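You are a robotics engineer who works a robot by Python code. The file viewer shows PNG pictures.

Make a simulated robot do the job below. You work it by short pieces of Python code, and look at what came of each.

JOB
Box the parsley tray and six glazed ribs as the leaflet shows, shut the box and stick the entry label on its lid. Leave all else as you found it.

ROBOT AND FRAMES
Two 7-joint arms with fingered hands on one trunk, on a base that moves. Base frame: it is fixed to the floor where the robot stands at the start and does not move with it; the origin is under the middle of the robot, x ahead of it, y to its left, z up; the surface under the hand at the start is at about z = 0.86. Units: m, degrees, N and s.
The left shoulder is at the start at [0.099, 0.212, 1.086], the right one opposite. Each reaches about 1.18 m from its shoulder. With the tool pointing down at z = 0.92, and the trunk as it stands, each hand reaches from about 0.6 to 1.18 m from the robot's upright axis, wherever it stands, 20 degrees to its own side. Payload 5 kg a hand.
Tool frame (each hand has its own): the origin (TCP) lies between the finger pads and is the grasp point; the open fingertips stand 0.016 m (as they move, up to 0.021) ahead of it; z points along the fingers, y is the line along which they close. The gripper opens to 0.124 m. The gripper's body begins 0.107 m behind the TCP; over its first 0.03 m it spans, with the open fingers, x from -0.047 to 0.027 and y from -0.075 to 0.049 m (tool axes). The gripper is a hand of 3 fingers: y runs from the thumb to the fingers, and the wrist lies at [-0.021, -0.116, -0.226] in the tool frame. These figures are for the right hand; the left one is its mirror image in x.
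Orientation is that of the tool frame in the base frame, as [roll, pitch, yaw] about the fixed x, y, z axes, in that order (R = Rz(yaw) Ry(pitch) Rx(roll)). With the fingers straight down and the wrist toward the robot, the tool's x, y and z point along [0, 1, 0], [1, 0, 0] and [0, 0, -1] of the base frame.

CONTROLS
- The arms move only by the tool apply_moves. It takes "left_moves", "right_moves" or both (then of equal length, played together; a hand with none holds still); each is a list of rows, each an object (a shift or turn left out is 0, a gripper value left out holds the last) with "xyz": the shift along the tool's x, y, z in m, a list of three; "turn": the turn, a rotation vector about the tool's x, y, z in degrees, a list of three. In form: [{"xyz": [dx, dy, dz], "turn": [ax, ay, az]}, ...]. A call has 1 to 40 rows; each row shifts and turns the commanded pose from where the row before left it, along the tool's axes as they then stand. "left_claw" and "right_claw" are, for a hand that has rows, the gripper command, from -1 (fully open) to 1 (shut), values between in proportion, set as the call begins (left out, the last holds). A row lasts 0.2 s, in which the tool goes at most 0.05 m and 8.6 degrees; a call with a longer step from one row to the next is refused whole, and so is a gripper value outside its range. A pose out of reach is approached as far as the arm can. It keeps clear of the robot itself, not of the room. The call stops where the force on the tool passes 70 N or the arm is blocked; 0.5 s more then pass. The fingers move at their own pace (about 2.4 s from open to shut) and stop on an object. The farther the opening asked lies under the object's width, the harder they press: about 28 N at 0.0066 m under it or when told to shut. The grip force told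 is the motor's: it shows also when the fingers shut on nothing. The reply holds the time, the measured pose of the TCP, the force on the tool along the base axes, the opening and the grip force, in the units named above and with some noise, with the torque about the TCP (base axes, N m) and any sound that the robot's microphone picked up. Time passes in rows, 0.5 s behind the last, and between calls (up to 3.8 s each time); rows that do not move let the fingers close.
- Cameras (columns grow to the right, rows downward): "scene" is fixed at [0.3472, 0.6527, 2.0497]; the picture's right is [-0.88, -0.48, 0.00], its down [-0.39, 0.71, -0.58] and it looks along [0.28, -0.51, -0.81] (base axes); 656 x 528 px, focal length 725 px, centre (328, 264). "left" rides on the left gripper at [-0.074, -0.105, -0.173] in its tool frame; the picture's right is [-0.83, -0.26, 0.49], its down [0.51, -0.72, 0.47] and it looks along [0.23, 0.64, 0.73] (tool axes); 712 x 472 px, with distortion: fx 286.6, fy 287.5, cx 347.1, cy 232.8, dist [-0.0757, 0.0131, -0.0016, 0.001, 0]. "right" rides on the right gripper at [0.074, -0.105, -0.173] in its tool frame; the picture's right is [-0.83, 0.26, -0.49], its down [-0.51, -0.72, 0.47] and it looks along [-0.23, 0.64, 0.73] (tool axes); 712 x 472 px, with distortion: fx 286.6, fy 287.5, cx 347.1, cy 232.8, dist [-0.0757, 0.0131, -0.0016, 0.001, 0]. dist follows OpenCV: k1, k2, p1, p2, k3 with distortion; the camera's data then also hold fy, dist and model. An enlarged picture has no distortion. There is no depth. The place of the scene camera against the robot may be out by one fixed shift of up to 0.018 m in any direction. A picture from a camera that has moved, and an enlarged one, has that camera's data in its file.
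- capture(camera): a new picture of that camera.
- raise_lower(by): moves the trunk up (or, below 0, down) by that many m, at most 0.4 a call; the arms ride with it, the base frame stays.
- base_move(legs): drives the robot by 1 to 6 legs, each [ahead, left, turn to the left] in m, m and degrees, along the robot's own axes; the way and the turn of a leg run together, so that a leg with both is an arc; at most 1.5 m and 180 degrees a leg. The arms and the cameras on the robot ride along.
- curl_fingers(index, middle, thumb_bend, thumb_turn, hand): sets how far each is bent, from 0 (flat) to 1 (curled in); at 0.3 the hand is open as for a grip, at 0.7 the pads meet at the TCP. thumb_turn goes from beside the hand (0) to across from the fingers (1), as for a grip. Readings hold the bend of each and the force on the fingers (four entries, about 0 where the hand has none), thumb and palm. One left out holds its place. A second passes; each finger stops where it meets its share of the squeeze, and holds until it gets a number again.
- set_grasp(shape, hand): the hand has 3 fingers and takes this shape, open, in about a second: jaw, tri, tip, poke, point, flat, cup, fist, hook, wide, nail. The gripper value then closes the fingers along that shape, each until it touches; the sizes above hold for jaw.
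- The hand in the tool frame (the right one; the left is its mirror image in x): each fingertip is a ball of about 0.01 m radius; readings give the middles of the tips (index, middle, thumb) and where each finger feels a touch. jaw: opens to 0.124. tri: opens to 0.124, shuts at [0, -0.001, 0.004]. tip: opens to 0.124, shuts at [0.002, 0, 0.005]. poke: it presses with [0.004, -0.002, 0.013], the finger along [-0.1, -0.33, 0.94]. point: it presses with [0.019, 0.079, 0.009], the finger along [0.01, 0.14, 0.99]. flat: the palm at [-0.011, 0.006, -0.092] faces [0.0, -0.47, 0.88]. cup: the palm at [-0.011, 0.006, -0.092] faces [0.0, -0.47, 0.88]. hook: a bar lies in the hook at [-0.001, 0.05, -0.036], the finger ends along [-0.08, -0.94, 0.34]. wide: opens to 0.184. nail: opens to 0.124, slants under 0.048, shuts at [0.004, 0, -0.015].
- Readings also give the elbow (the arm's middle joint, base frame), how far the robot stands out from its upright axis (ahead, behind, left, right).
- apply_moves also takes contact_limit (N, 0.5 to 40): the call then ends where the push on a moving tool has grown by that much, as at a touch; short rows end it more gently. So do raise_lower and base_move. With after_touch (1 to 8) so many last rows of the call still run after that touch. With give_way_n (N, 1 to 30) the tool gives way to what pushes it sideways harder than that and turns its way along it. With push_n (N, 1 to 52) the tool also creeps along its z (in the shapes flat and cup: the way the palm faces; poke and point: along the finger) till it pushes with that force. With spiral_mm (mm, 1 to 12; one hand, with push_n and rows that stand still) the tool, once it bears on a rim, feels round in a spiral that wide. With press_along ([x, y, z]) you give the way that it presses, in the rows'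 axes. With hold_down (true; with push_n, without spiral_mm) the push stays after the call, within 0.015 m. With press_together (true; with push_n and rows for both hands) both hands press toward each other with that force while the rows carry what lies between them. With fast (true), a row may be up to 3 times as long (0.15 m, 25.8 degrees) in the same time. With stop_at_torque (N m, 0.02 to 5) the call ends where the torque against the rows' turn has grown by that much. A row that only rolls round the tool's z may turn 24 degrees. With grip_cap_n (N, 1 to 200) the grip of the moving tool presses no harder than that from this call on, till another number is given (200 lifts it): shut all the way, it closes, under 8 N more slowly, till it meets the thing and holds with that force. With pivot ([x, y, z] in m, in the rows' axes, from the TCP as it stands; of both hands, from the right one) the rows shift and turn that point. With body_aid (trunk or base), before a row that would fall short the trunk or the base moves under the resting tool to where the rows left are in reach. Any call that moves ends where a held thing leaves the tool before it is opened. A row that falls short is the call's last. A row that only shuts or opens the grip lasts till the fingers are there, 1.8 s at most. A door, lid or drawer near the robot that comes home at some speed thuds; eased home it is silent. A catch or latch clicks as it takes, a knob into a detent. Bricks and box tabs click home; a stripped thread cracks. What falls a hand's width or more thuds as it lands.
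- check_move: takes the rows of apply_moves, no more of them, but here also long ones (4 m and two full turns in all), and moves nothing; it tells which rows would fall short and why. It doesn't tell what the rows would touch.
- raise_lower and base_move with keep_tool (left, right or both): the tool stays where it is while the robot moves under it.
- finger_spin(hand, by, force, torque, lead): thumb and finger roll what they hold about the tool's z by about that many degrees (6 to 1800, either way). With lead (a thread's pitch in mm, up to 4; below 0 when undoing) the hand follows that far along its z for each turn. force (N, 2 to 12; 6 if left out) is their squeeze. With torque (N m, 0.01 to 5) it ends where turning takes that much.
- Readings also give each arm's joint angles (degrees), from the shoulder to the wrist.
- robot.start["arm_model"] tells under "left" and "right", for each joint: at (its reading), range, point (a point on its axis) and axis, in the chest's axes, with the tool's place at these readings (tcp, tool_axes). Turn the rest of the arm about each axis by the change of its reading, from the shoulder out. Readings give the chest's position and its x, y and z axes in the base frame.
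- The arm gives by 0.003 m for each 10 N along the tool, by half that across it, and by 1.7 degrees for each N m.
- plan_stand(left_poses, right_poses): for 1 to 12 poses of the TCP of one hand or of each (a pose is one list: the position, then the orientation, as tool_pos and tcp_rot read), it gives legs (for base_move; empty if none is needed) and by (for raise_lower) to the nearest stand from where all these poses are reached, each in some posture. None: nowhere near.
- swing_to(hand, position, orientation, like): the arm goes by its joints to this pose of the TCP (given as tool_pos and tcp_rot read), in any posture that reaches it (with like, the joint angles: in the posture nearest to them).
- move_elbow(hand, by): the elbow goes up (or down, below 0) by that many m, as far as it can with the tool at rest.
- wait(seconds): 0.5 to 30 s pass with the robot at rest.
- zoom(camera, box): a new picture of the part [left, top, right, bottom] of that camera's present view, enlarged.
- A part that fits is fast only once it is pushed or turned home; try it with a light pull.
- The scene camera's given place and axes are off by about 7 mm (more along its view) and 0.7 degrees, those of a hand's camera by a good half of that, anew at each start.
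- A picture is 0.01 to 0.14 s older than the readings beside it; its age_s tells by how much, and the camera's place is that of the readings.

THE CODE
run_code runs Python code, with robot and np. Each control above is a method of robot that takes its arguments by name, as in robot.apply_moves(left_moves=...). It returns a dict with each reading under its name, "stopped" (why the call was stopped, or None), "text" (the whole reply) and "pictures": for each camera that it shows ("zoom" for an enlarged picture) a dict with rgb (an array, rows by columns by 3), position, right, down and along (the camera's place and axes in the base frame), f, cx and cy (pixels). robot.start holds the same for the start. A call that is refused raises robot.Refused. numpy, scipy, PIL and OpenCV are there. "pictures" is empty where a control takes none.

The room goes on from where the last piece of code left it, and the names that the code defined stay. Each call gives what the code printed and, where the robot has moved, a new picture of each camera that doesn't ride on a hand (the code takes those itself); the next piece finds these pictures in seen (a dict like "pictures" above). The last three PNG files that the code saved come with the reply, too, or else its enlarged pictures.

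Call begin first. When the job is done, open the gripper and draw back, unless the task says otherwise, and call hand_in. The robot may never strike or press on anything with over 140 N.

Request:
begin()

```text
The code runs in /workdir/runs/start0.
time: 0.0
left_tool_pos: [0.5439, 0.436, 1.0461]
left_tcp_rot: [-179.9, -0.1, 90.0]
left_force: [0.0, 0.3, -0.2]
left_torque: [0.01, 0.0, 0.0]
left_gripper_width: 0.1236
left_grip_force: 0.0
left_shape: jaw
left_bend: [0.3, 0.3, 0.3, 0.97]
left_finger forces: [0.0, 0.0, 0.0, 0.1, 0.0, 0.1]
left_fingertips: [[-0.0084, 0.0706, 0.0033], [0.0165, 0.0732, 0.0049], [0.0001, -0.0718, 0.002]]
left_joint angles: [49.4, 78.2, 22.8, 130.6, 80.9, -96.0, 35.5]
left_elbow: [0.1539, 0.6845, 1.014]
right_tool_pos: [0.599, -0.0562, 1.1103]
right_tcp_rot: [179.9, 0.0, 89.8]
right_force: [-0.3, 1.0, -0.1]
right_torque: [-0.06, -0.01, 0.01]
right_gripper_width: 0.1237
right_grip_force: 0.0
right_shape: jaw
right_bend: [0.3, 0.3, 0.3, 0.97]
right_finger forces: [0.0, 0.0, 0.0, 0.0, 0.0, 0.0]
right_fingertips: [[0.0089, 0.0702, 0.004], [-0.0162, 0.0722, 0.005], [0.0006, -0.0717, 0.0015]]
right_joint angles: [129.1, 35.8, -56.0, 126.8, 74.0, -115.2, 79.2]
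right_elbow: [0.5035, -0.4672, 1.1277]
trunk travel left (down, up): [-0.275, 0.288]
robot x, y, heading: [0.0008, 0.0008, 0.1]
stands out: [0.694, 0.297, 0.772, 0.559]
chest position: [0.0829, 0.0008, 1.0985]
chest axes: [[0.8074, 0.0, -0.59], [0.0, 1.0, 0.0], [0.59, 0.0, 0.8074]]
at 0 s; pictures: scene
```

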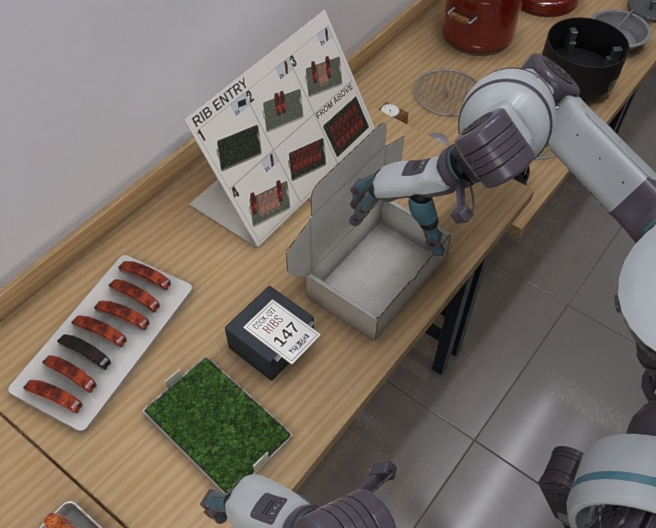

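```python
from PIL import Image
def save(p, name):
    Image.fromarray(p['rgb']).save(name)
r=robot.zoom(camera='scene', box=[180,0,390,250]); save(r['pictures']['zoom'],'z1.png')
print({k:v for k,v in r['pictures']['zoom'].items() if k!='rgb'}, r['pictures']['zoom']['rgb'].shape)
r=robot.capture(camera='right'); save(r['pictures']['right'],'r.png')
r=robot.capture(camera='left'); save(r['pictures']['left'],'l.png')
print(robot.start.keys()); print(robot.start['arm_model'])
```

```text
{'position': array([0.3472, 0.6527, 2.0497]), 'right': array([-0.8778, -0.479 ,  0.    ]), 'down': array([-0.3894,  0.7136, -0.5823]), 'along': array([ 0.2789, -0.5111, -0.813 ]), 'f': 1531.9, 'cx': 418.8, 'cy': 557.6, 'age_s': 0.09} (528, 656, 3)
dict_keys(['stopped', 'text', 'time', 'left_tool_pos', 'left_tcp_rot', 'left_force', 'left_torque', 'left_gripper_width', 'left_grip_force', 'left_shape', 'left_bend', 'left_finger forces', 'left_fingertips', 'left_joint angles', 'left_elbow', 'right_tool_pos', 'right_tcp_rot', 'right_force', 'right_torque', 'right_gripper_width', 'right_grip_force', 'right_shape', 'right_bend', 'right_finger forces', 'right_fingertips', 'right_joint angles', 'right_elbow', 'trunk travel left (down, up)', 'robot x, y, heading', 'stands out', 'chest position', 'chest axes', 'pictures', 'arm_model'])
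{'left': {'at': [49.38, 78.17, 22.82, 130.6, 80.87, -95.96, 35.46], 'range': [[-66.0, 170.0], [-23.0, 147.0], [-147.0, 147.0], [2.0, 144.0], [-164.0, 164.0], [-115.0, 115.0], [-172.0, 172.0]], 'point': [[0.02, 0.1279, 0.0], [0.02, 0.2117, 0.0], [0.0423, 0.3522, -0.0192], [0.1056, 0.6828, -0.0299], [0.1363, 0.6299, 0.1025], [0.177, 0.4568, 0.3444], [0.2297, 0.4567, 0.3285]], 'axis': [[0.0, -1.0, 0.0], [0.651, 0.0, 0.7591], [-0.1556, -0.9788, 0.1335], [0.9373, -0.189, -0.2929], [-0.1355, 0.5766, -0.8057], [-0.1684, -0.8148, -0.5547], [-0.957, 0.0003, 0.2901]], 'slides': [False, False, False, False, False, False, False], 'tcp': [0.4035, 0.4353, 0.2306], 'tool_axes': [[0.0001, 1.0, -0.0005], [0.8076, 0.0002, 0.5897], [0.5897, -0.0005, -0.8076]]}, 'right': {'at': [129.08, 35.84, -56.05, 126.83, 74.05, -115.17, 79.24], 'range': [[-66.0, 170.0], [-23.0, 147.0], [-147.0, 147.0], [2.0, 144.0], [-164.0, 164.0], [-115.0, 115.0], [-172.0, 172.0]], 'point': [[0.02, -0.128, 0.0], [0.02, -0.2117, 0.0], [0.1103, -0.2958, 0.0733], [0.3219, -0.4677, 0.2711], [0.2901, -0.3444, 0.3421], [0.1828, -0.0774, 0.4279], [0.2354, -0.0774, 0.4119]], 'axis': [[0.0, -1.0, 0.0], [0.6304, 0.0, -0.7762], [0.6293, -0.5855, 0.5111], [-0.7768, -0.4528, 0.4377], [-0.3573, 0.8892, 0.2857], [0.2851, -0.1875, 0.94], [0.9569, -0.0004, -0.2904]], 'slides': [False, False, False, False, False, False, False], 'tcp': [0.4092, -0.0561, 0.314], 'tool_axes': [[0.0006, 1.0, 0.0007], [0.8078, -0.0009, 0.5895], [0.5895, 0.0002, -0.8078]]}}
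at 0 s; pictures: z1.png, r.png, l.png
```

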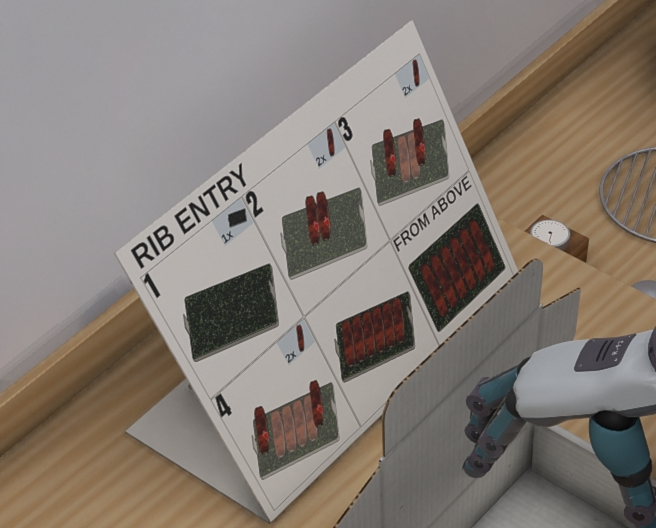

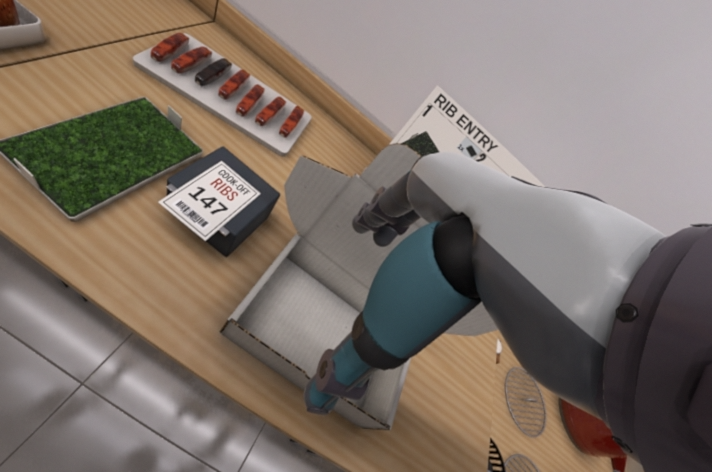

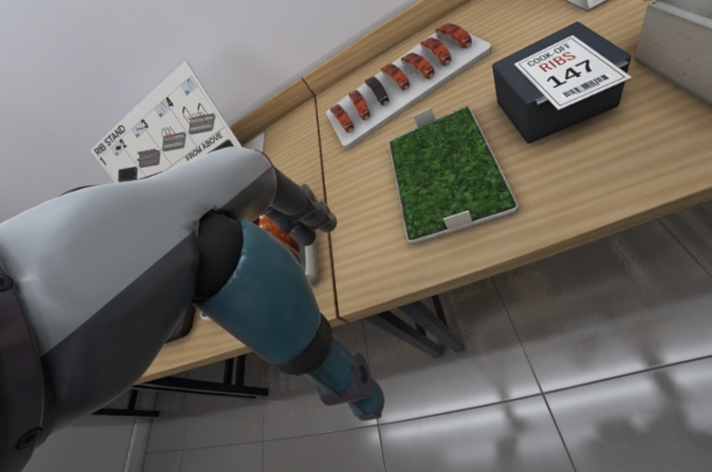

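```python
r=robot.zoom(camera='scene', box=[200,70,320,170]); save(r['pictures']['zoom'],'z1.png')
r=robot.zoom(camera='scene', box=[270,15,380,170]); save(r['pictures']['zoom'],'z2.png')
r=robot.zoom(camera='scene', box=[225,125,345,235]); save(r['pictures']['zoom'],'z3.png')
```

```text
at 0 s; pictures: z1.png, z2.png, z3.png
```

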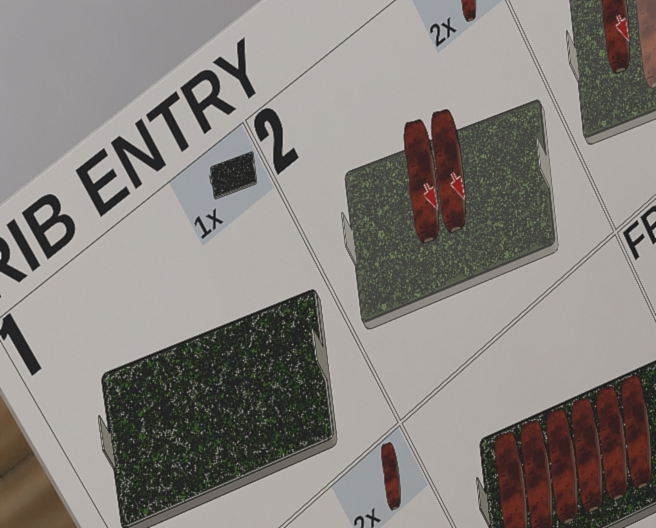

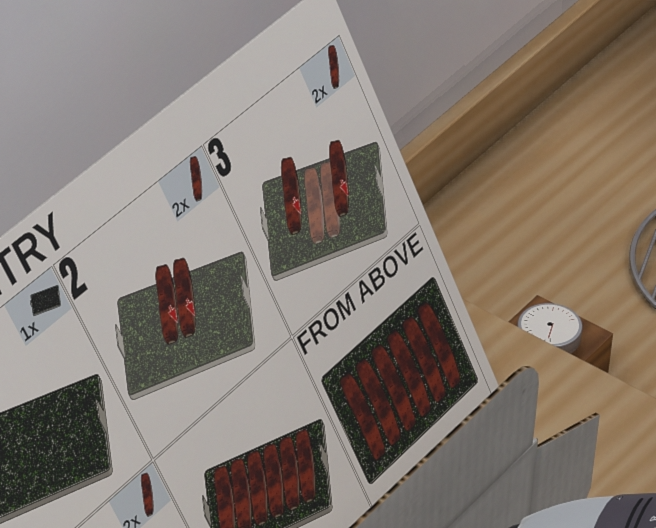

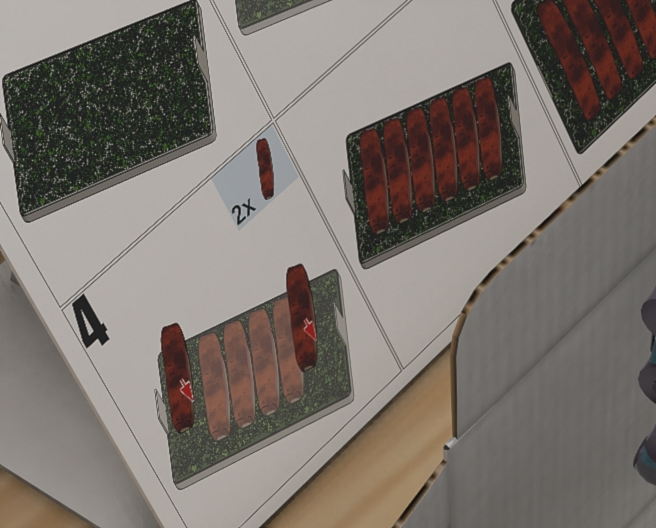

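```python
r=robot.zoom(camera='scene', box=[0,245,210,440]); save(r['pictures']['zoom'],'z1.png'); Z1=r['pictures']['zoom']
r=robot.zoom(camera='scene', box=[125,275,335,500]); save(r['pictures']['zoom'],'z2.png'); Z2=r['pictures']['zoom']
r=robot.zoom(camera='scene', box=[260,110,480,350]); save(r['pictures']['zoom'],'z3.png'); Z3=r['pictures']['zoom']
```

```text
at 0 s; pictures: z1.png, z2.png, z3.png
```

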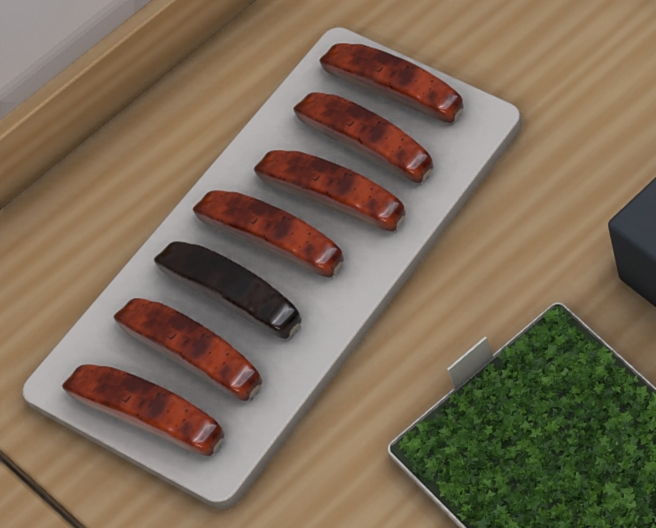

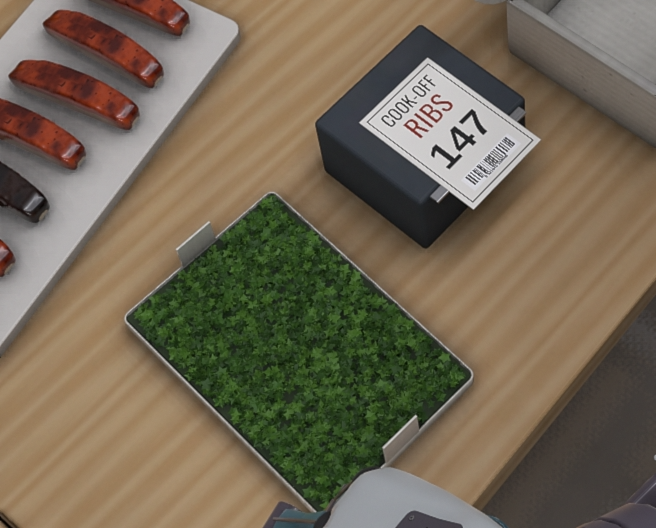

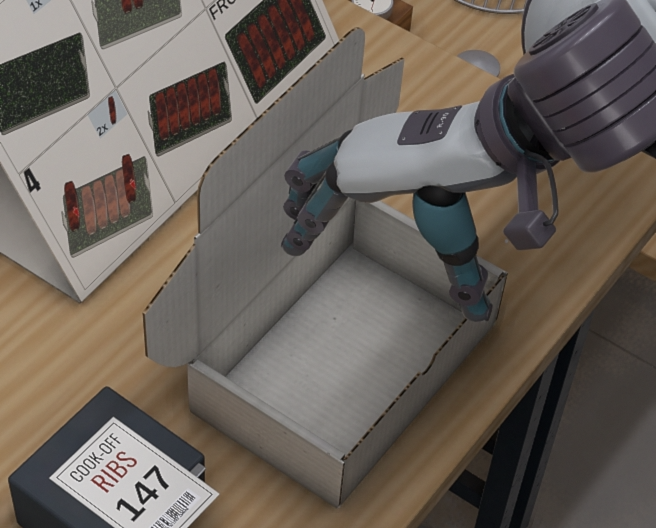

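```python
import cv2
from scipy.spatial.transform import Rotation as Rot
np.set_printoptions(precision=4, suppress=True, linewidth=160)
def ray(p,u,v):
    if 'dist' in p and p.get('dist') is not None:
        K=np.array([[p['f'],0,p['cx']],[0,p.get('fy',p['f']),p['cy']],[0,0,1]])
        xy=cv2.undistortPointsIter(np.array([[[u,v]]],float),K,np.array(p['dist'],float),None,None,(cv2.TERM_CRITERIA_COUNT|cv2.TERM_CRITERIA_EPS,50,1e-9))[0,0]
    else:
        xy=np.array([(u-p['cx'])/p['f'],(v-p['cy'])/p.get('fy',p['f'])])
    d=np.array(p['right'])*xy[0]+np.array(p['down'])*xy[1]+np.array(p['along'])
    return np.array(p['position'],float), d/np.linalg.norm(d)
def onz(p,u,v,z):
    o,d=ray(p,u,v); return o+d*(z-o[2])/d[2]
def proj(p,X):
    X=np.atleast_2d(X)-np.array(p['position'])
    c=np.stack([X@np.array(p['right']),X@np.array(p['down']),X@np.array(p['along'])],1)
    K=np.array([[p['f'],0,p['cx']],[0,p.get('fy',p['f']),p['cy']],[0,0,1]])
    dist=np.array(p['dist'],float) if p.get('dist') is not None else np.zeros(5)
    return cv2.projectPoints(c,np.zeros(3),np.zeros(3),K,dist)[0][:,0]
def tri(obs):
    A=np.zeros((3,3));b=np.zeros(3);rs=[]
    for p,u,v in obs:
        o,d=ray(p,u,v);M=np.eye(3)-np.outer(d,d);A+=M;b+=M@o;rs.append((o,M))
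    X=np.linalg.solve(A,b)
    return X,[round(float(np.linalg.norm(M@(X-o))),4) for o,M in rs]
S0=robot.start['pictures']['scene']
R0=robot.capture(camera='right')['pictures']['right']; L0=robot.capture(camera='left')['pictures']['left']
print({k:v for k,v in R0.items() if k!='rgb'})
print('tray corners')
print(tri([(Z2,272,193),(L0,468,107),(R0,202,154)]))
print(tri([(Z2,126,318),(L0,389,143),(R0,143,97)]))
print(tri([(Z2,474,376),(L0,518,208),(R0,72,218)]))
print(tri([(L0,409,242)]+[(S0,224,494)]))
print('tabs', tri([(Z2,209,222),(L0,431,108),(R0,181,116)]), tri([(Z2,177,249),(L0,414,115),(R0,169,107)]))
print('tabs', tri([(Z2,417,416),(L0,469,210),(R0,33,176)]), tri([(Z2,384,446),(L0,444,218),(R0,15,159)]))
print('box', tri([(Z3,343,459),(R0,229,320)]), tri([(Z3,340,505),(R0,221,334)]), tri([(Z3,507,273),(R0,390,429)]), tri([(Z3,190,364),(R0,298,235)]))
print('lid', tri([(Z3,198,235),(R0,350,177)]), tri([(Z3,144,314),(R0,303,156)]))
print('label', tri([(Z2,428,58),(L0,571,35),(R0,222,161)]), tri([(Z2,361,123),(L0,516,62),(R0,260,194)]),)
print('label', tri([(Z2,428,58),(L0,571,35),(R0,260,194)]), tri([(Z2,361,123),(L0,516,62),(R0,222,161)]), tri([(Z2,540,140),(L0,631,78),(R0,206,241)]), tri([(Z2,473,208),(L0,558,109),(R0,159,200)]))
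for u,v in [(393,76),(365,130),(331,183),(269,226),(228,282),(189,343),(144,403)]:
    print(onz(Z1,u,v,0.89))
```

```text
{'position': array([0.4949, 0.0179, 1.2826]), 'right': array([ 0.2605, -0.8304,  0.4925]), 'down': array([-0.7219, -0.5062, -0.4718]), 'along': array([ 0.641 , -0.2327, -0.7314]), 'f': 286.6, 'cx': 347.1, 'cy': 232.8, 'fy': 287.5, 'dist': array([-0.0757,  0.0131, -0.0016,  0.001 ,  0.    ]), 'model': 'radial', 'age_s': 0.086}
tray corners
(array([0.8542, 0.191 , 0.8555]), [0.0055, 0.0068, 0.0046])
(array([0.8909, 0.3356, 0.8582]), [0.0032, 0.0042, 0.0024])
(array([0.6387, 0.2472, 0.8547]), [0.0045, 0.0039, 0.0011])
(array([0.6873, 0.3914, 0.843 ]), [0.0002, 0.0002])
tabs (array([0.8695, 0.2477, 0.8892]), [0.0055, 0.0049, 0.0016]) (array([0.8789, 0.2764, 0.8863]), [0.006, 0.007, 0.0039])
tabs (array([0.6526, 0.3029, 0.8845]), [0.0044, 0.0043, 0.0008]) (array([0.6612, 0.3338, 0.8845]), [0.0034, 0.0039, 0.0013])
box (array([0.5992, 0.0044, 0.9149]), [0.0003, 0.0003]) (array([0.5989, 0.0018, 0.835 ]), [0.0002, 0.0002]) (array([ 0.5798, -0.3431,  0.7867]), [0.0006, 0.0006]) (array([ 0.7624, -0.0238,  0.9084]), [0.002, 0.002])
lid (array([ 0.7538, -0.0308,  1.0756]), [0.0027, 0.0027]) (array([0.7691, 0.031 , 1.0443]), [0.0032, 0.0032])
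label (array([0.7477, 0.1042, 0.9826]), [0.014, 0.0158, 0.0092]) (array([0.8425, 0.0873, 0.8631]), [0.0272, 0.0275, 0.0235])
label (array([0.7837, 0.0602, 0.9275]), [0.0059, 0.0051, 0.0035]) (array([0.7987, 0.1341, 0.9281]), [0.0073, 0.006, 0.0028]) (array([0.6713, 0.0812, 0.9247]), [0.0062, 0.0046, 0.0021]) (array([0.6875, 0.1573, 0.926 ]), [0.0053, 0.0041, 0.0016])
[1.0474 0.1135 0.89  ]
[1.0365 0.1605 0.89  ]
[1.0302 0.2071 0.89  ]
[1.0459 0.2549 0.89  ]
[1.0422 0.3023 0.89  ]
[1.0351 0.3502 0.89  ]
[1.0322 0.3975 0.89  ]
at 0 s; pictures: none, as the robot has not moved
```

```python
ST=dict(robot.start)
def upd(r):
    global ST
    ST=r; return r
def pose(h):
    return np.array(ST[h+'_tool_pos'],float), Rot.from_euler('xyz',ST[h+'_tcp_rot'],degrees=True).as_matrix()
RD=np.array([[0,1,0],[1,0,0],[0,0,-1]],float).T
def Rz(a): return Rot.from_euler('z',a,degrees=True).as_matrix()
def Ry(a): return Rot.from_euler('y',a,degrees=True).as_matrix()
def Rx(a): return Rot.from_euler('x',a,degrees=True).as_matrix()
def eul(R): return Rot.from_matrix(R).as_euler('xyz',degrees=True)
def interp(p0,R0,p1,R1,n):
    rv=Rot.from_matrix(R0.T@R1).as_rotvec()
    return [(p0+(p1-p0)*i/n, R0@Rot.from_rotvec(rv*i/n).as_matrix()) for i in range(1,n+1)]
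def nsteps(p0,R0,p1,R1,step=0.04,ang=7):
    a=np.degrees(np.linalg.norm(Rot.from_matrix(R0.T@R1).as_rotvec()))
    return max(1,int(np.ceil(np.linalg.norm(p1-p0)/step)),int(np.ceil(a/ang)))
def torows(p,R,poses):
    rows=[]
    for q,Q in poses:
        rows.append({'xyz':[float(x) for x in R.T@(q-p)],'turn':[float(x) for x in np.degrees(Rot.from_matrix(R.T@Q).as_rotvec())]})
        p,R=q,Q
    return rows
def path(h,wps,step=0.04,ang=7):
    p,R=pose(h); ps=[]
    for q,Q in wps:
        q=np.array(q,float); Q=R if Q is None else Q
        ps+=interp(p,R,q,Q,nsteps(p,R,q,Q,step,ang)); p,R=q,Q
    return ps
def brief(r,hs=('left','right')):
    for h in hs:
        print(h,'pos',r[h+'_tool_pos'],'rot',r[h+'_tcp_rot'],'F',r[h+'_force'],'T',r[h+'_torque'],'w',r[h+'_gripper_width'],'g',r[h+'_grip_force'])
    if r.get('stopped'): print('STOPPED:',r['stopped'])
    for k in r:
        if 'sound' in k or 'heard' in k: print(k,r[k])
def go(h,wps,step=0.04,ang=7,claw=None,quiet=False,hold=0,**kw):
    ps=path(h,wps,step,ang); rows=torows(*pose(h),ps)+[{'xyz':[0,0,0]}]*hold
    for i in range(0,len(rows),40):
        a={h+'_moves':rows[i:i+40]}
        if claw is not None: a[h+'_claw']=claw
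        r=upd(robot.apply_moves(**a,**kw))
        if r['stopped']: break
    if not quiet or r['stopped']: brief(r,(h,))
    return r
def chk(h,wps):
    p,R=pose(h)
    rows=torows(p,R,[(np.array(q,float),Q) for q,Q in wps])
    r=robot.check_move(**{h+'_moves':rows}); return r['text']
def cap(c,name=None):
    p=robot.capture(camera=c)['pictures'][c]
    if name: save(p,name)
    return p
def zoom(c,box,name=None):
    p=robot.zoom(camera=c,box=[int(x) for x in box])['pictures']['zoom']
    if name: save(p,name)
    return p
print(chk('right',[([0.60,-0.30,1.15],RD)]))
print(chk('right',[([0.60,-0.28,1.15],Ry(20)@RD)]))
print(chk('left',[([0.66,0.46,1.05],RD)]))
```

```text
every row is in reach
right fingertips at the last pose, as now bent (base frame): [[0.671, -0.291, 1.146], [0.672, -0.316, 1.145], [0.528, -0.3, 1.148]]
every row is in reach
right fingertips at the last pose, as now bent (base frame): [[0.665, -0.271, 1.122], [0.666, -0.296, 1.12], [0.532, -0.28, 1.173]]
every row is in reach
left fingertips at the last pose, as now bent (base frame): [[0.732, 0.45, 1.046], [0.733, 0.475, 1.045], [0.589, 0.459, 1.048]]
at 0 s; pictures: scene
```

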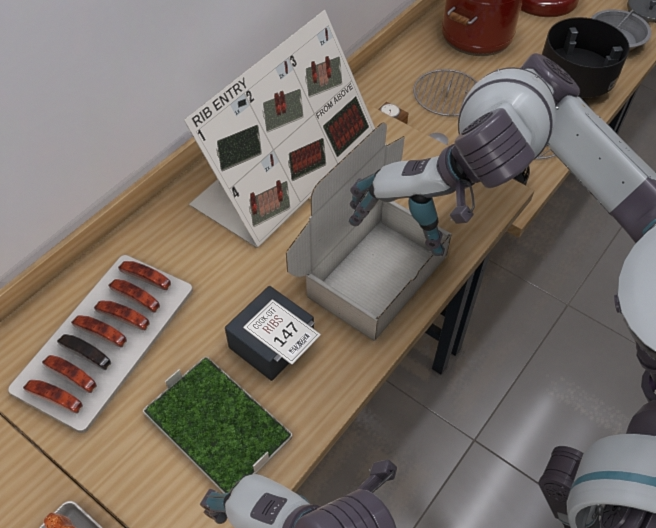

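```python
go('right',[([0.59,-0.08,1.15],RD),([0.60,-0.32,1.15],RD)])
R1=cap('right','r1.png')
S1=cap('scene')
Z4=zoom('scene',[270,110,470,350],'z4.png')
```

```text
right pos [0.5997, -0.3224, 1.1504] rot [180.0, -0.1, 89.9] F [0.5, 0.6, 0.8] T [0.05, 0.02, 0.0] w 0.1239 g 0.0
at 2 s; pictures: scene, r1.png, z4.png
```

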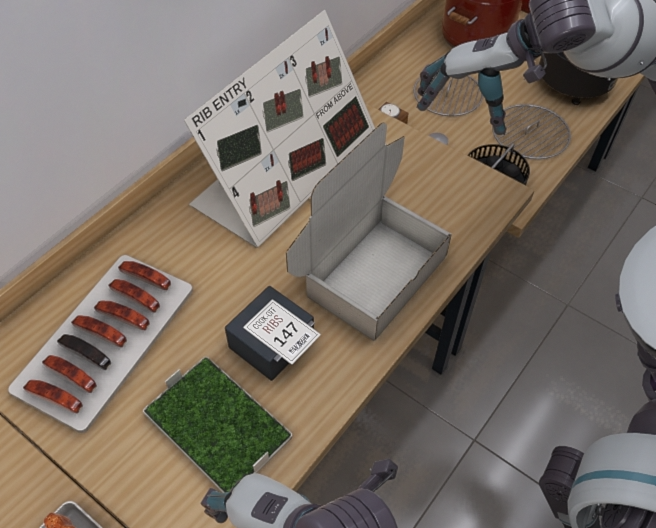

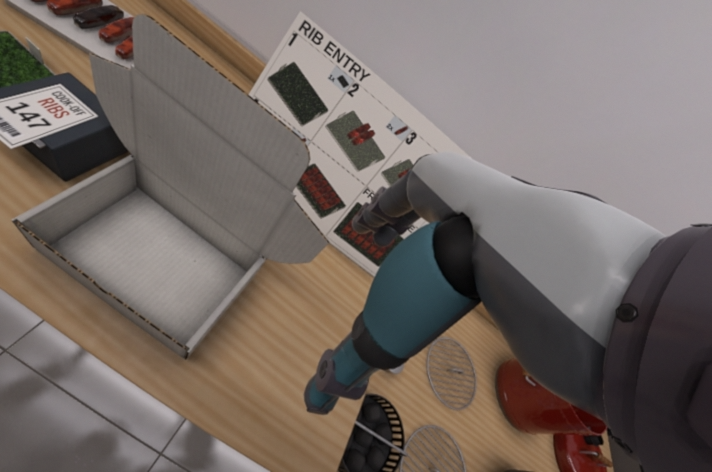

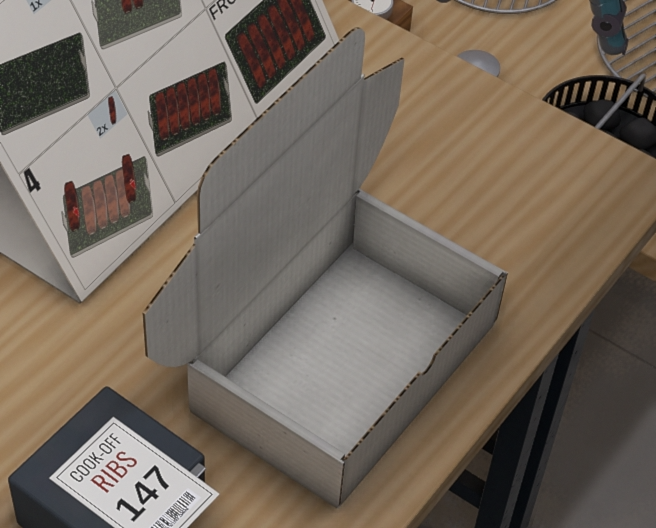

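```python
R1a=zoom('right',[0,130,300,370],'a.png')
R1b=zoom('right',[70,0,360,280],'b.png')
R1c=zoom('right',[240,0,440,200],'c.png')
```

```text
at 2 s; pictures: a.png, b.png, c.png
```

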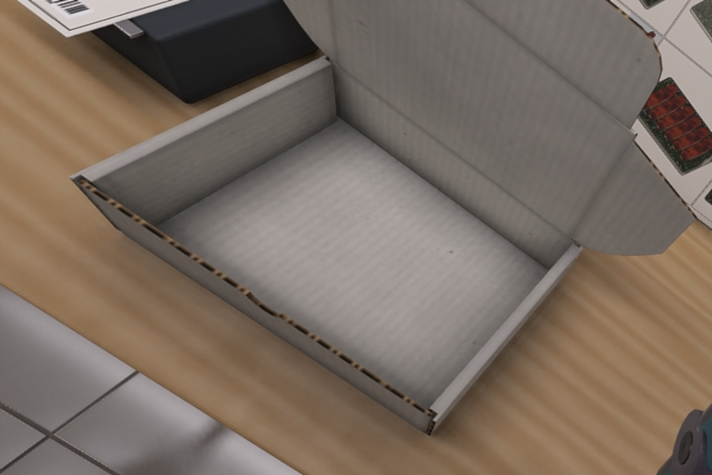

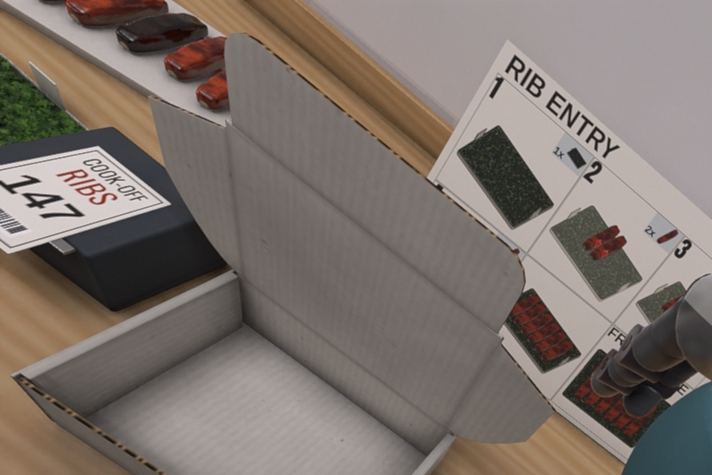

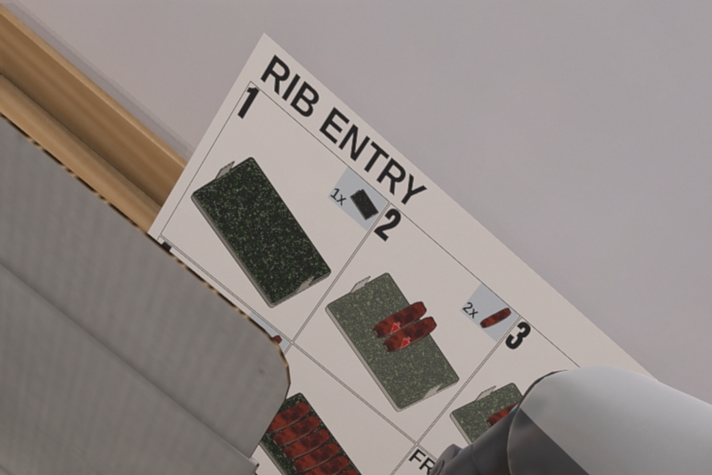

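```python
VIEWS=[]
def view(h,name=None):
    r=robot.capture(camera=h); p=r['pictures'][h]; p=dict(p); p['cam']=h
    VIEWS.append(p)
    if name: save(p,name)
    return p
for p,h in((R0,'right'),(L0,'left'),(R1,'right')):
    p['cam']=h; VIEWS.append(p)
print(robot.capture(camera='left').keys())
for w in [([0.70,0.46,1.05],RD),([0.86,0.46,1.05],RD),([0.80,0.42,1.05],Rz(-40)@RD),([0.72,0.30,1.08],Rz(-20)@RD)]:
    print(chk('left',[w])[:200])
go('left',[([0.70,0.46,1.05],RD)]); view('left','a.png')
go('left',[([0.86,0.46,1.05],RD)]); view('left','b.png')
go('left',[([0.80,0.42,1.05],Rz(-40)@RD)]); view('left','c.png')
```

```text
dict_keys(['stopped', 'text', 'taken', 'pictures'])
every row is in reach
left fingertips at the last pose, as now bent (base frame): [[0.772, 0.451, 1.046], [0.773, 0.476, 1.045], [0.629, 0.46, 1.048]]
every row is in reach
left fingertips at the last pose, as now bent (base frame): [[0.932, 0.451, 1.047], [0.933, 0.476, 1.045], [0.789, 0.46, 1.048]]
every row is in reach
left fingertips at the last pose, as now bent (base frame): [[0.849, 0.367, 1.047], [0.866, 0.386, 1.046], [0.746, 0.466, 1.048]]
every row is in reach
left fingertips at the last pose, as now bent (base frame): [[0.784, 0.267, 1.077], [0.794, 0.29, 1.076], [0.653, 0.324, 1.078]]
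left pos [0.7005, 0.4564, 1.0505] rot [-179.6, 0.0, 90.0] F [0.2, -0.5, 0.5] T [0.02, 0.03, 0.01] w 0.1237 g 0.0
left pos [0.8613, 0.4634, 1.0496] rot [179.6, 0.3, 89.9] F [0.2, 0.1, -0.4] T [0.01, 0.0, 0.0] w 0.1237 g 0.0
left pos [0.7989, 0.4202, 1.0519] rot [-179.8, 0.1, 50.2] F [1.0, 0.4, -0.2] T [-0.01, -0.01, -0.02] w 0.1237 g 0.1
at 8 s; pictures: scene, a.png, b.png, c.png
```

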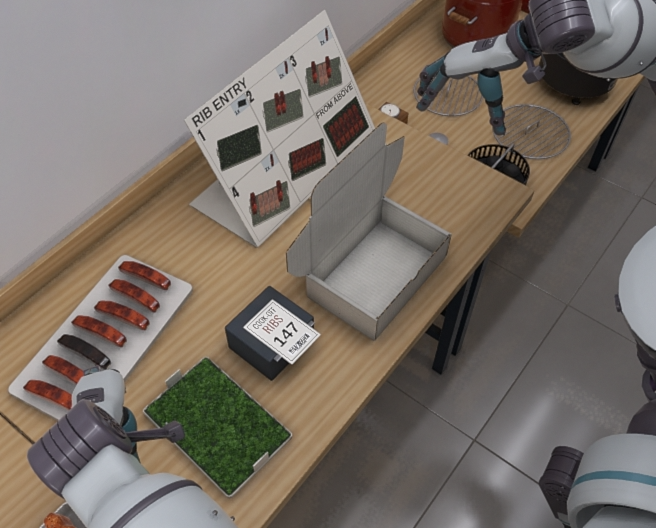

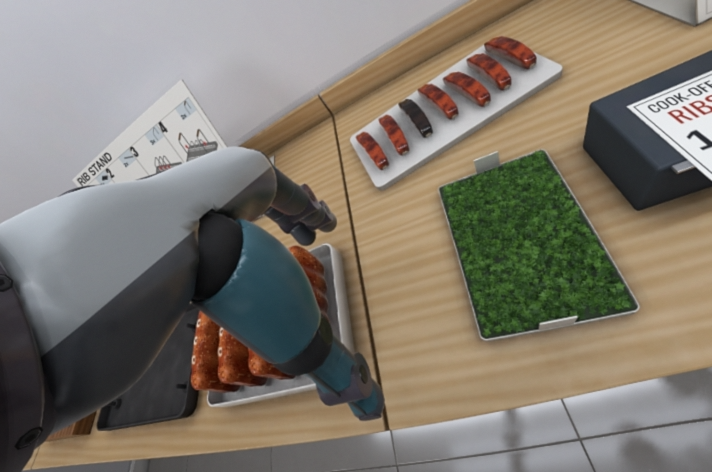

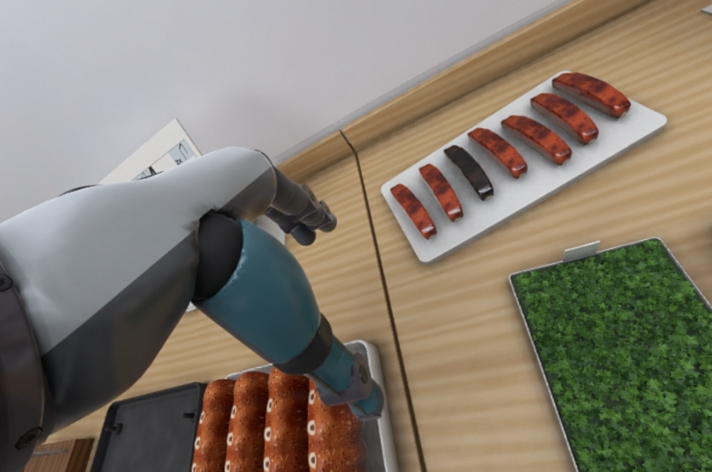

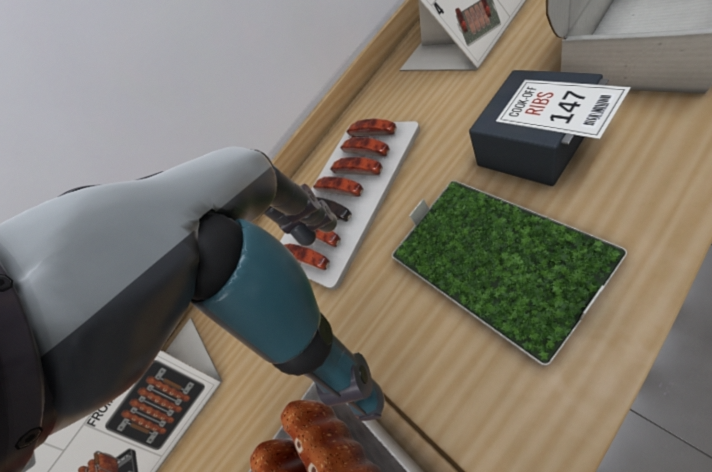

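```python
go('left',[([0.74,0.30,1.10],Rz(-20)@RD)],hold=2); view('left','a.png')
go('left',[([0.66,0.26,1.10],Rz(15)@RD)],hold=2); view('left')
go('left',[([0.62,0.20,1.12],Rz(-45)@RD)],hold=2); view('left','b.png')
go('left',[([0.68,0.36,1.10],Rz(-60)@RD)],hold=2); view('left','c.png')
print(ST['left_joint angles'],ST['left_elbow'])
go('left',[([0.70,0.52,1.10],RD)],hold=2); view('left')
```

```text
left pos [0.7372, 0.3012, 1.1003] rot [179.7, -0.5, 70.0] F [1.3, 0.0, 0.3] T [0.01, -0.03, 0.02] w 0.1237 g 0.0
left pos [0.6639, 0.2597, 1.0972] rot [-179.8, 0.4, 104.8] F [0.2, 0.3, -0.1] T [-0.01, -0.02, 0.01] w 0.1237 g 0.0
left pos [0.6183, 0.1988, 1.1226] rot [-179.8, 0.2, 45.0] F [-1.1, 1.0, 0.4] T [0.0, 0.03, 0.0] w 0.1237 g 0.1
left pos [0.681, 0.3611, 1.0991] rot [-179.9, -0.5, 30.1] F [0.7, -0.5, -0.2] T [0.0, 0.02, 0.0] w 0.1237 g 0.1
[1.5, 112.9, 49.7, 100.3, 130.9, -67.3, -35.1] [0.2372, 0.6396, 1.2461]
left pos [0.6986, 0.5179, 1.1008] rot [-179.8, 0.5, 90.2] F [-0.4, -1.4, -0.5] T [0.01, -0.02, 0.02] w 0.1237 g 0.1
at 18 s; pictures: scene, a.png, b.png, c.png
```

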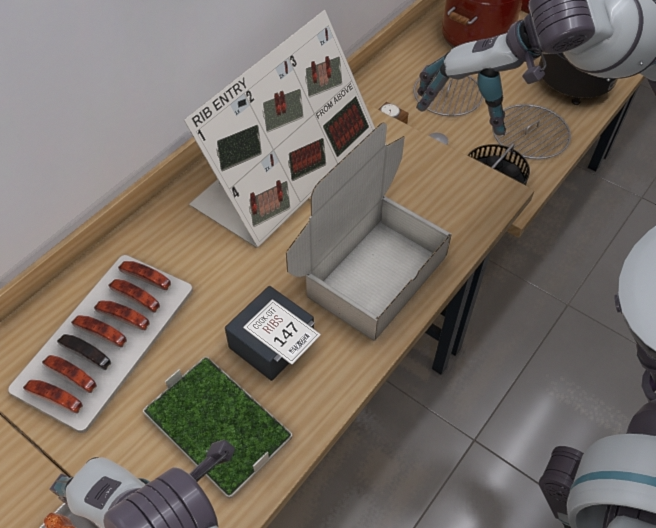

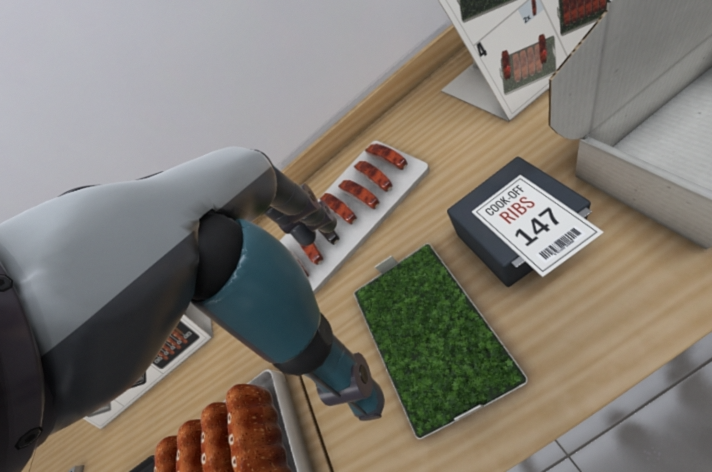

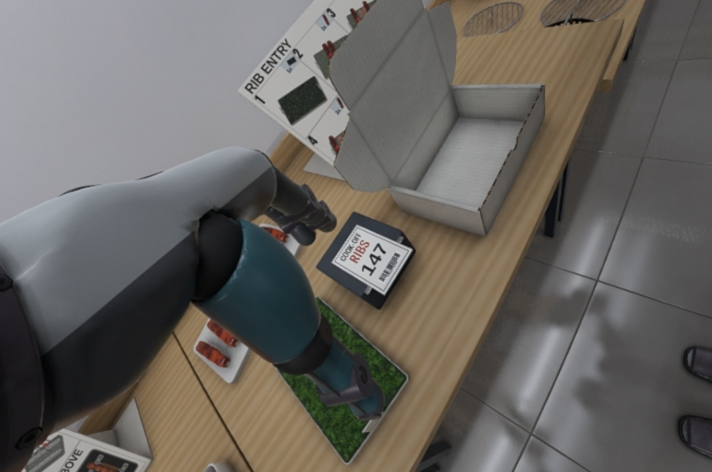

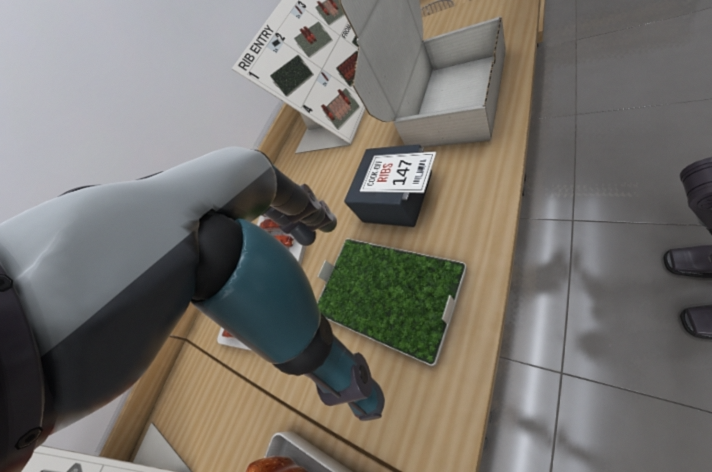

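```python
print(chk('right',[([0.60,-0.15,1.2],RD),([0.62,0.0,1.2],Rz(30)@RD),([0.70,0.08,1.2],Rz(45)@RD)]))
go('right',[([0.58,-0.17,1.17],RD)],hold=2); view('right','a.png')
go('right',[([0.60,-0.05,1.2],Rz(30)@RD)],hold=2); view('right','b.png')
go('right',[([0.66,0.10,1.2],Rz(45)@RD)],hold=2); view('right')
go('right',[([0.70,0.12,1.2],Rz(10)@RD)],hold=2); view('right','c.png')
print(ST['right_joint angles'],ST['right_elbow'])
```

```text
every row is in reach
right fingertips at the last pose, as now bent (base frame): [[0.744, 0.139, 1.196], [0.762, 0.123, 1.195], [0.649, 0.032, 1.198]]
right pos [0.5795, -0.1688, 1.1721] rot [180.0, 0.1, 89.9] F [-1.5, 1.1, -0.5] T [-0.05, 0.0, -0.02] w 0.1239 g 0.0
right pos [0.6015, -0.0489, 1.1979] rot [-179.9, -0.2, 120.3] F [0.4, 0.7, 0.4] T [0.02, -0.04, 0.0] w 0.1239 g 0.1
right pos [0.6597, 0.0994, 1.2] rot [179.9, 0.0, 134.9] F [0.6, -0.1, -0.7] T [-0.01, 0.01, 0.0] w 0.124 g 0.0
right pos [0.6993, 0.1199, 1.2007] rot [179.9, 0.3, 100.2] F [-0.1, -0.8, 0.1] T [-0.01, 0.01, -0.01] w 0.124 g 0.0
[146.2, 17.9, -71.8, 97.1, 77.2, -98.6, 67.0] [0.535, -0.325, 1.2581]
at 25 s; pictures: scene, a.png, b.png, c.png
```

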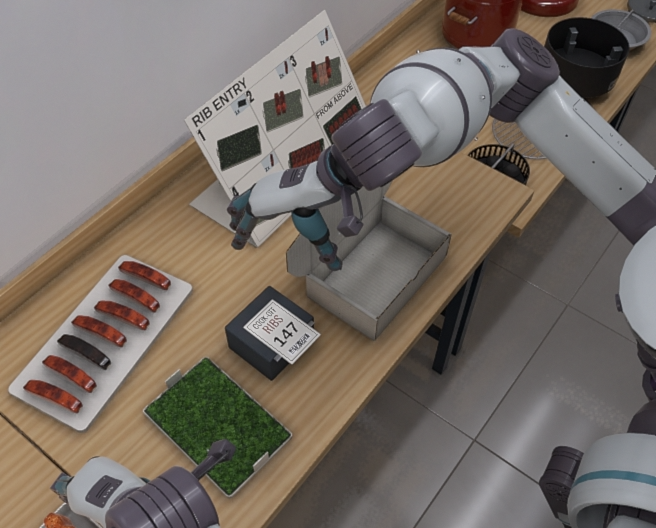

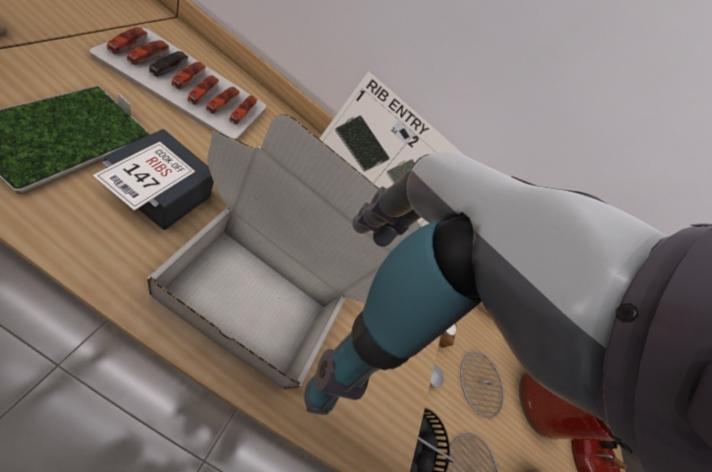

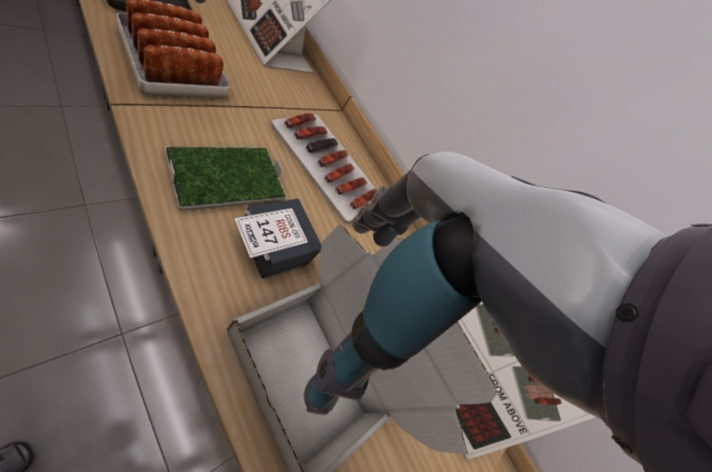

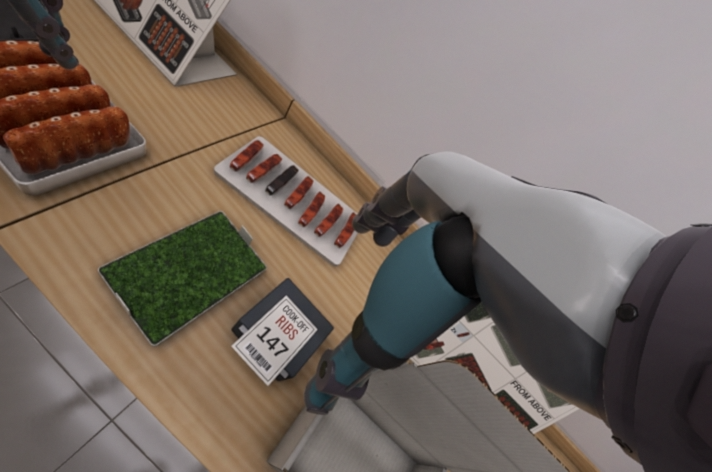

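```python
def ortho(p,O,ex,ey,nx,ny,res):
    # image col along ex, row along ey
    gx,gy=np.meshgrid(np.arange(nx),np.arange(ny))
    X=np.array(O)+gx[...,None]*res*np.array(ex)+gy[...,None]*res*np.array(ey)
    Y=X.reshape(-1,3)-np.array(p['position'])
    c=np.stack([Y@np.array(p['right']),Y@np.array(p['down']),Y@np.array(p['along'])],1)
    x=c[:,0]/c[:,2];y=c[:,1]/c[:,2]
    bad=(c[:,2]<0.01)
    if p.get('dist') is not None:
        k1,k2,p1,p2,k3=p['dist'];r2=x*x+y*y;k=1+k1*r2+k2*r2*r2
        x,y=x*k+2*p1*x*y+p2*(r2+2*x*x),y*k+p1*(r2+2*y*y)+2*p2*x*y
    u=x*p['f']+p['cx'];v=y*p.get('fy',p['f'])+p['cy'];u[bad]=-100
    return cv2.remap(p['rgb'],u.reshape(ny,nx).astype('f4'),v.reshape(ny,nx).astype('f4'),cv2.INTER_CUBIC)
def top(p,x0,x1,y0,y1,z,res=0.0005):
    return ortho(p,[x1,y1,z],[0,-1,0],[-1,0,0],int((y1-y0)/res),int((x1-x0)/res),res)
Z5=zoom('scene',[135,280,335,500]); 
for p in (Z1,Z2,Z3,Z4,Z5,S0,S1): p['cam']='scene'
Z6=zoom('scene',[180,0,390,250]); Z6['cam']='scene'
ims=[top(p,0.62,0.92,0.03,0.42,0.856,0.001) for p in [Z5]+VIEWS]
while len(ims)%4: ims.append(ims[0]*0)
Image.fromarray(np.vstack([np.hstack(ims[i:i+4]) for i in range(0,len(ims),4)])).save('a.png')
print(len(VIEWS))
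```

```text
15
at 25 s; pictures: a.png
```

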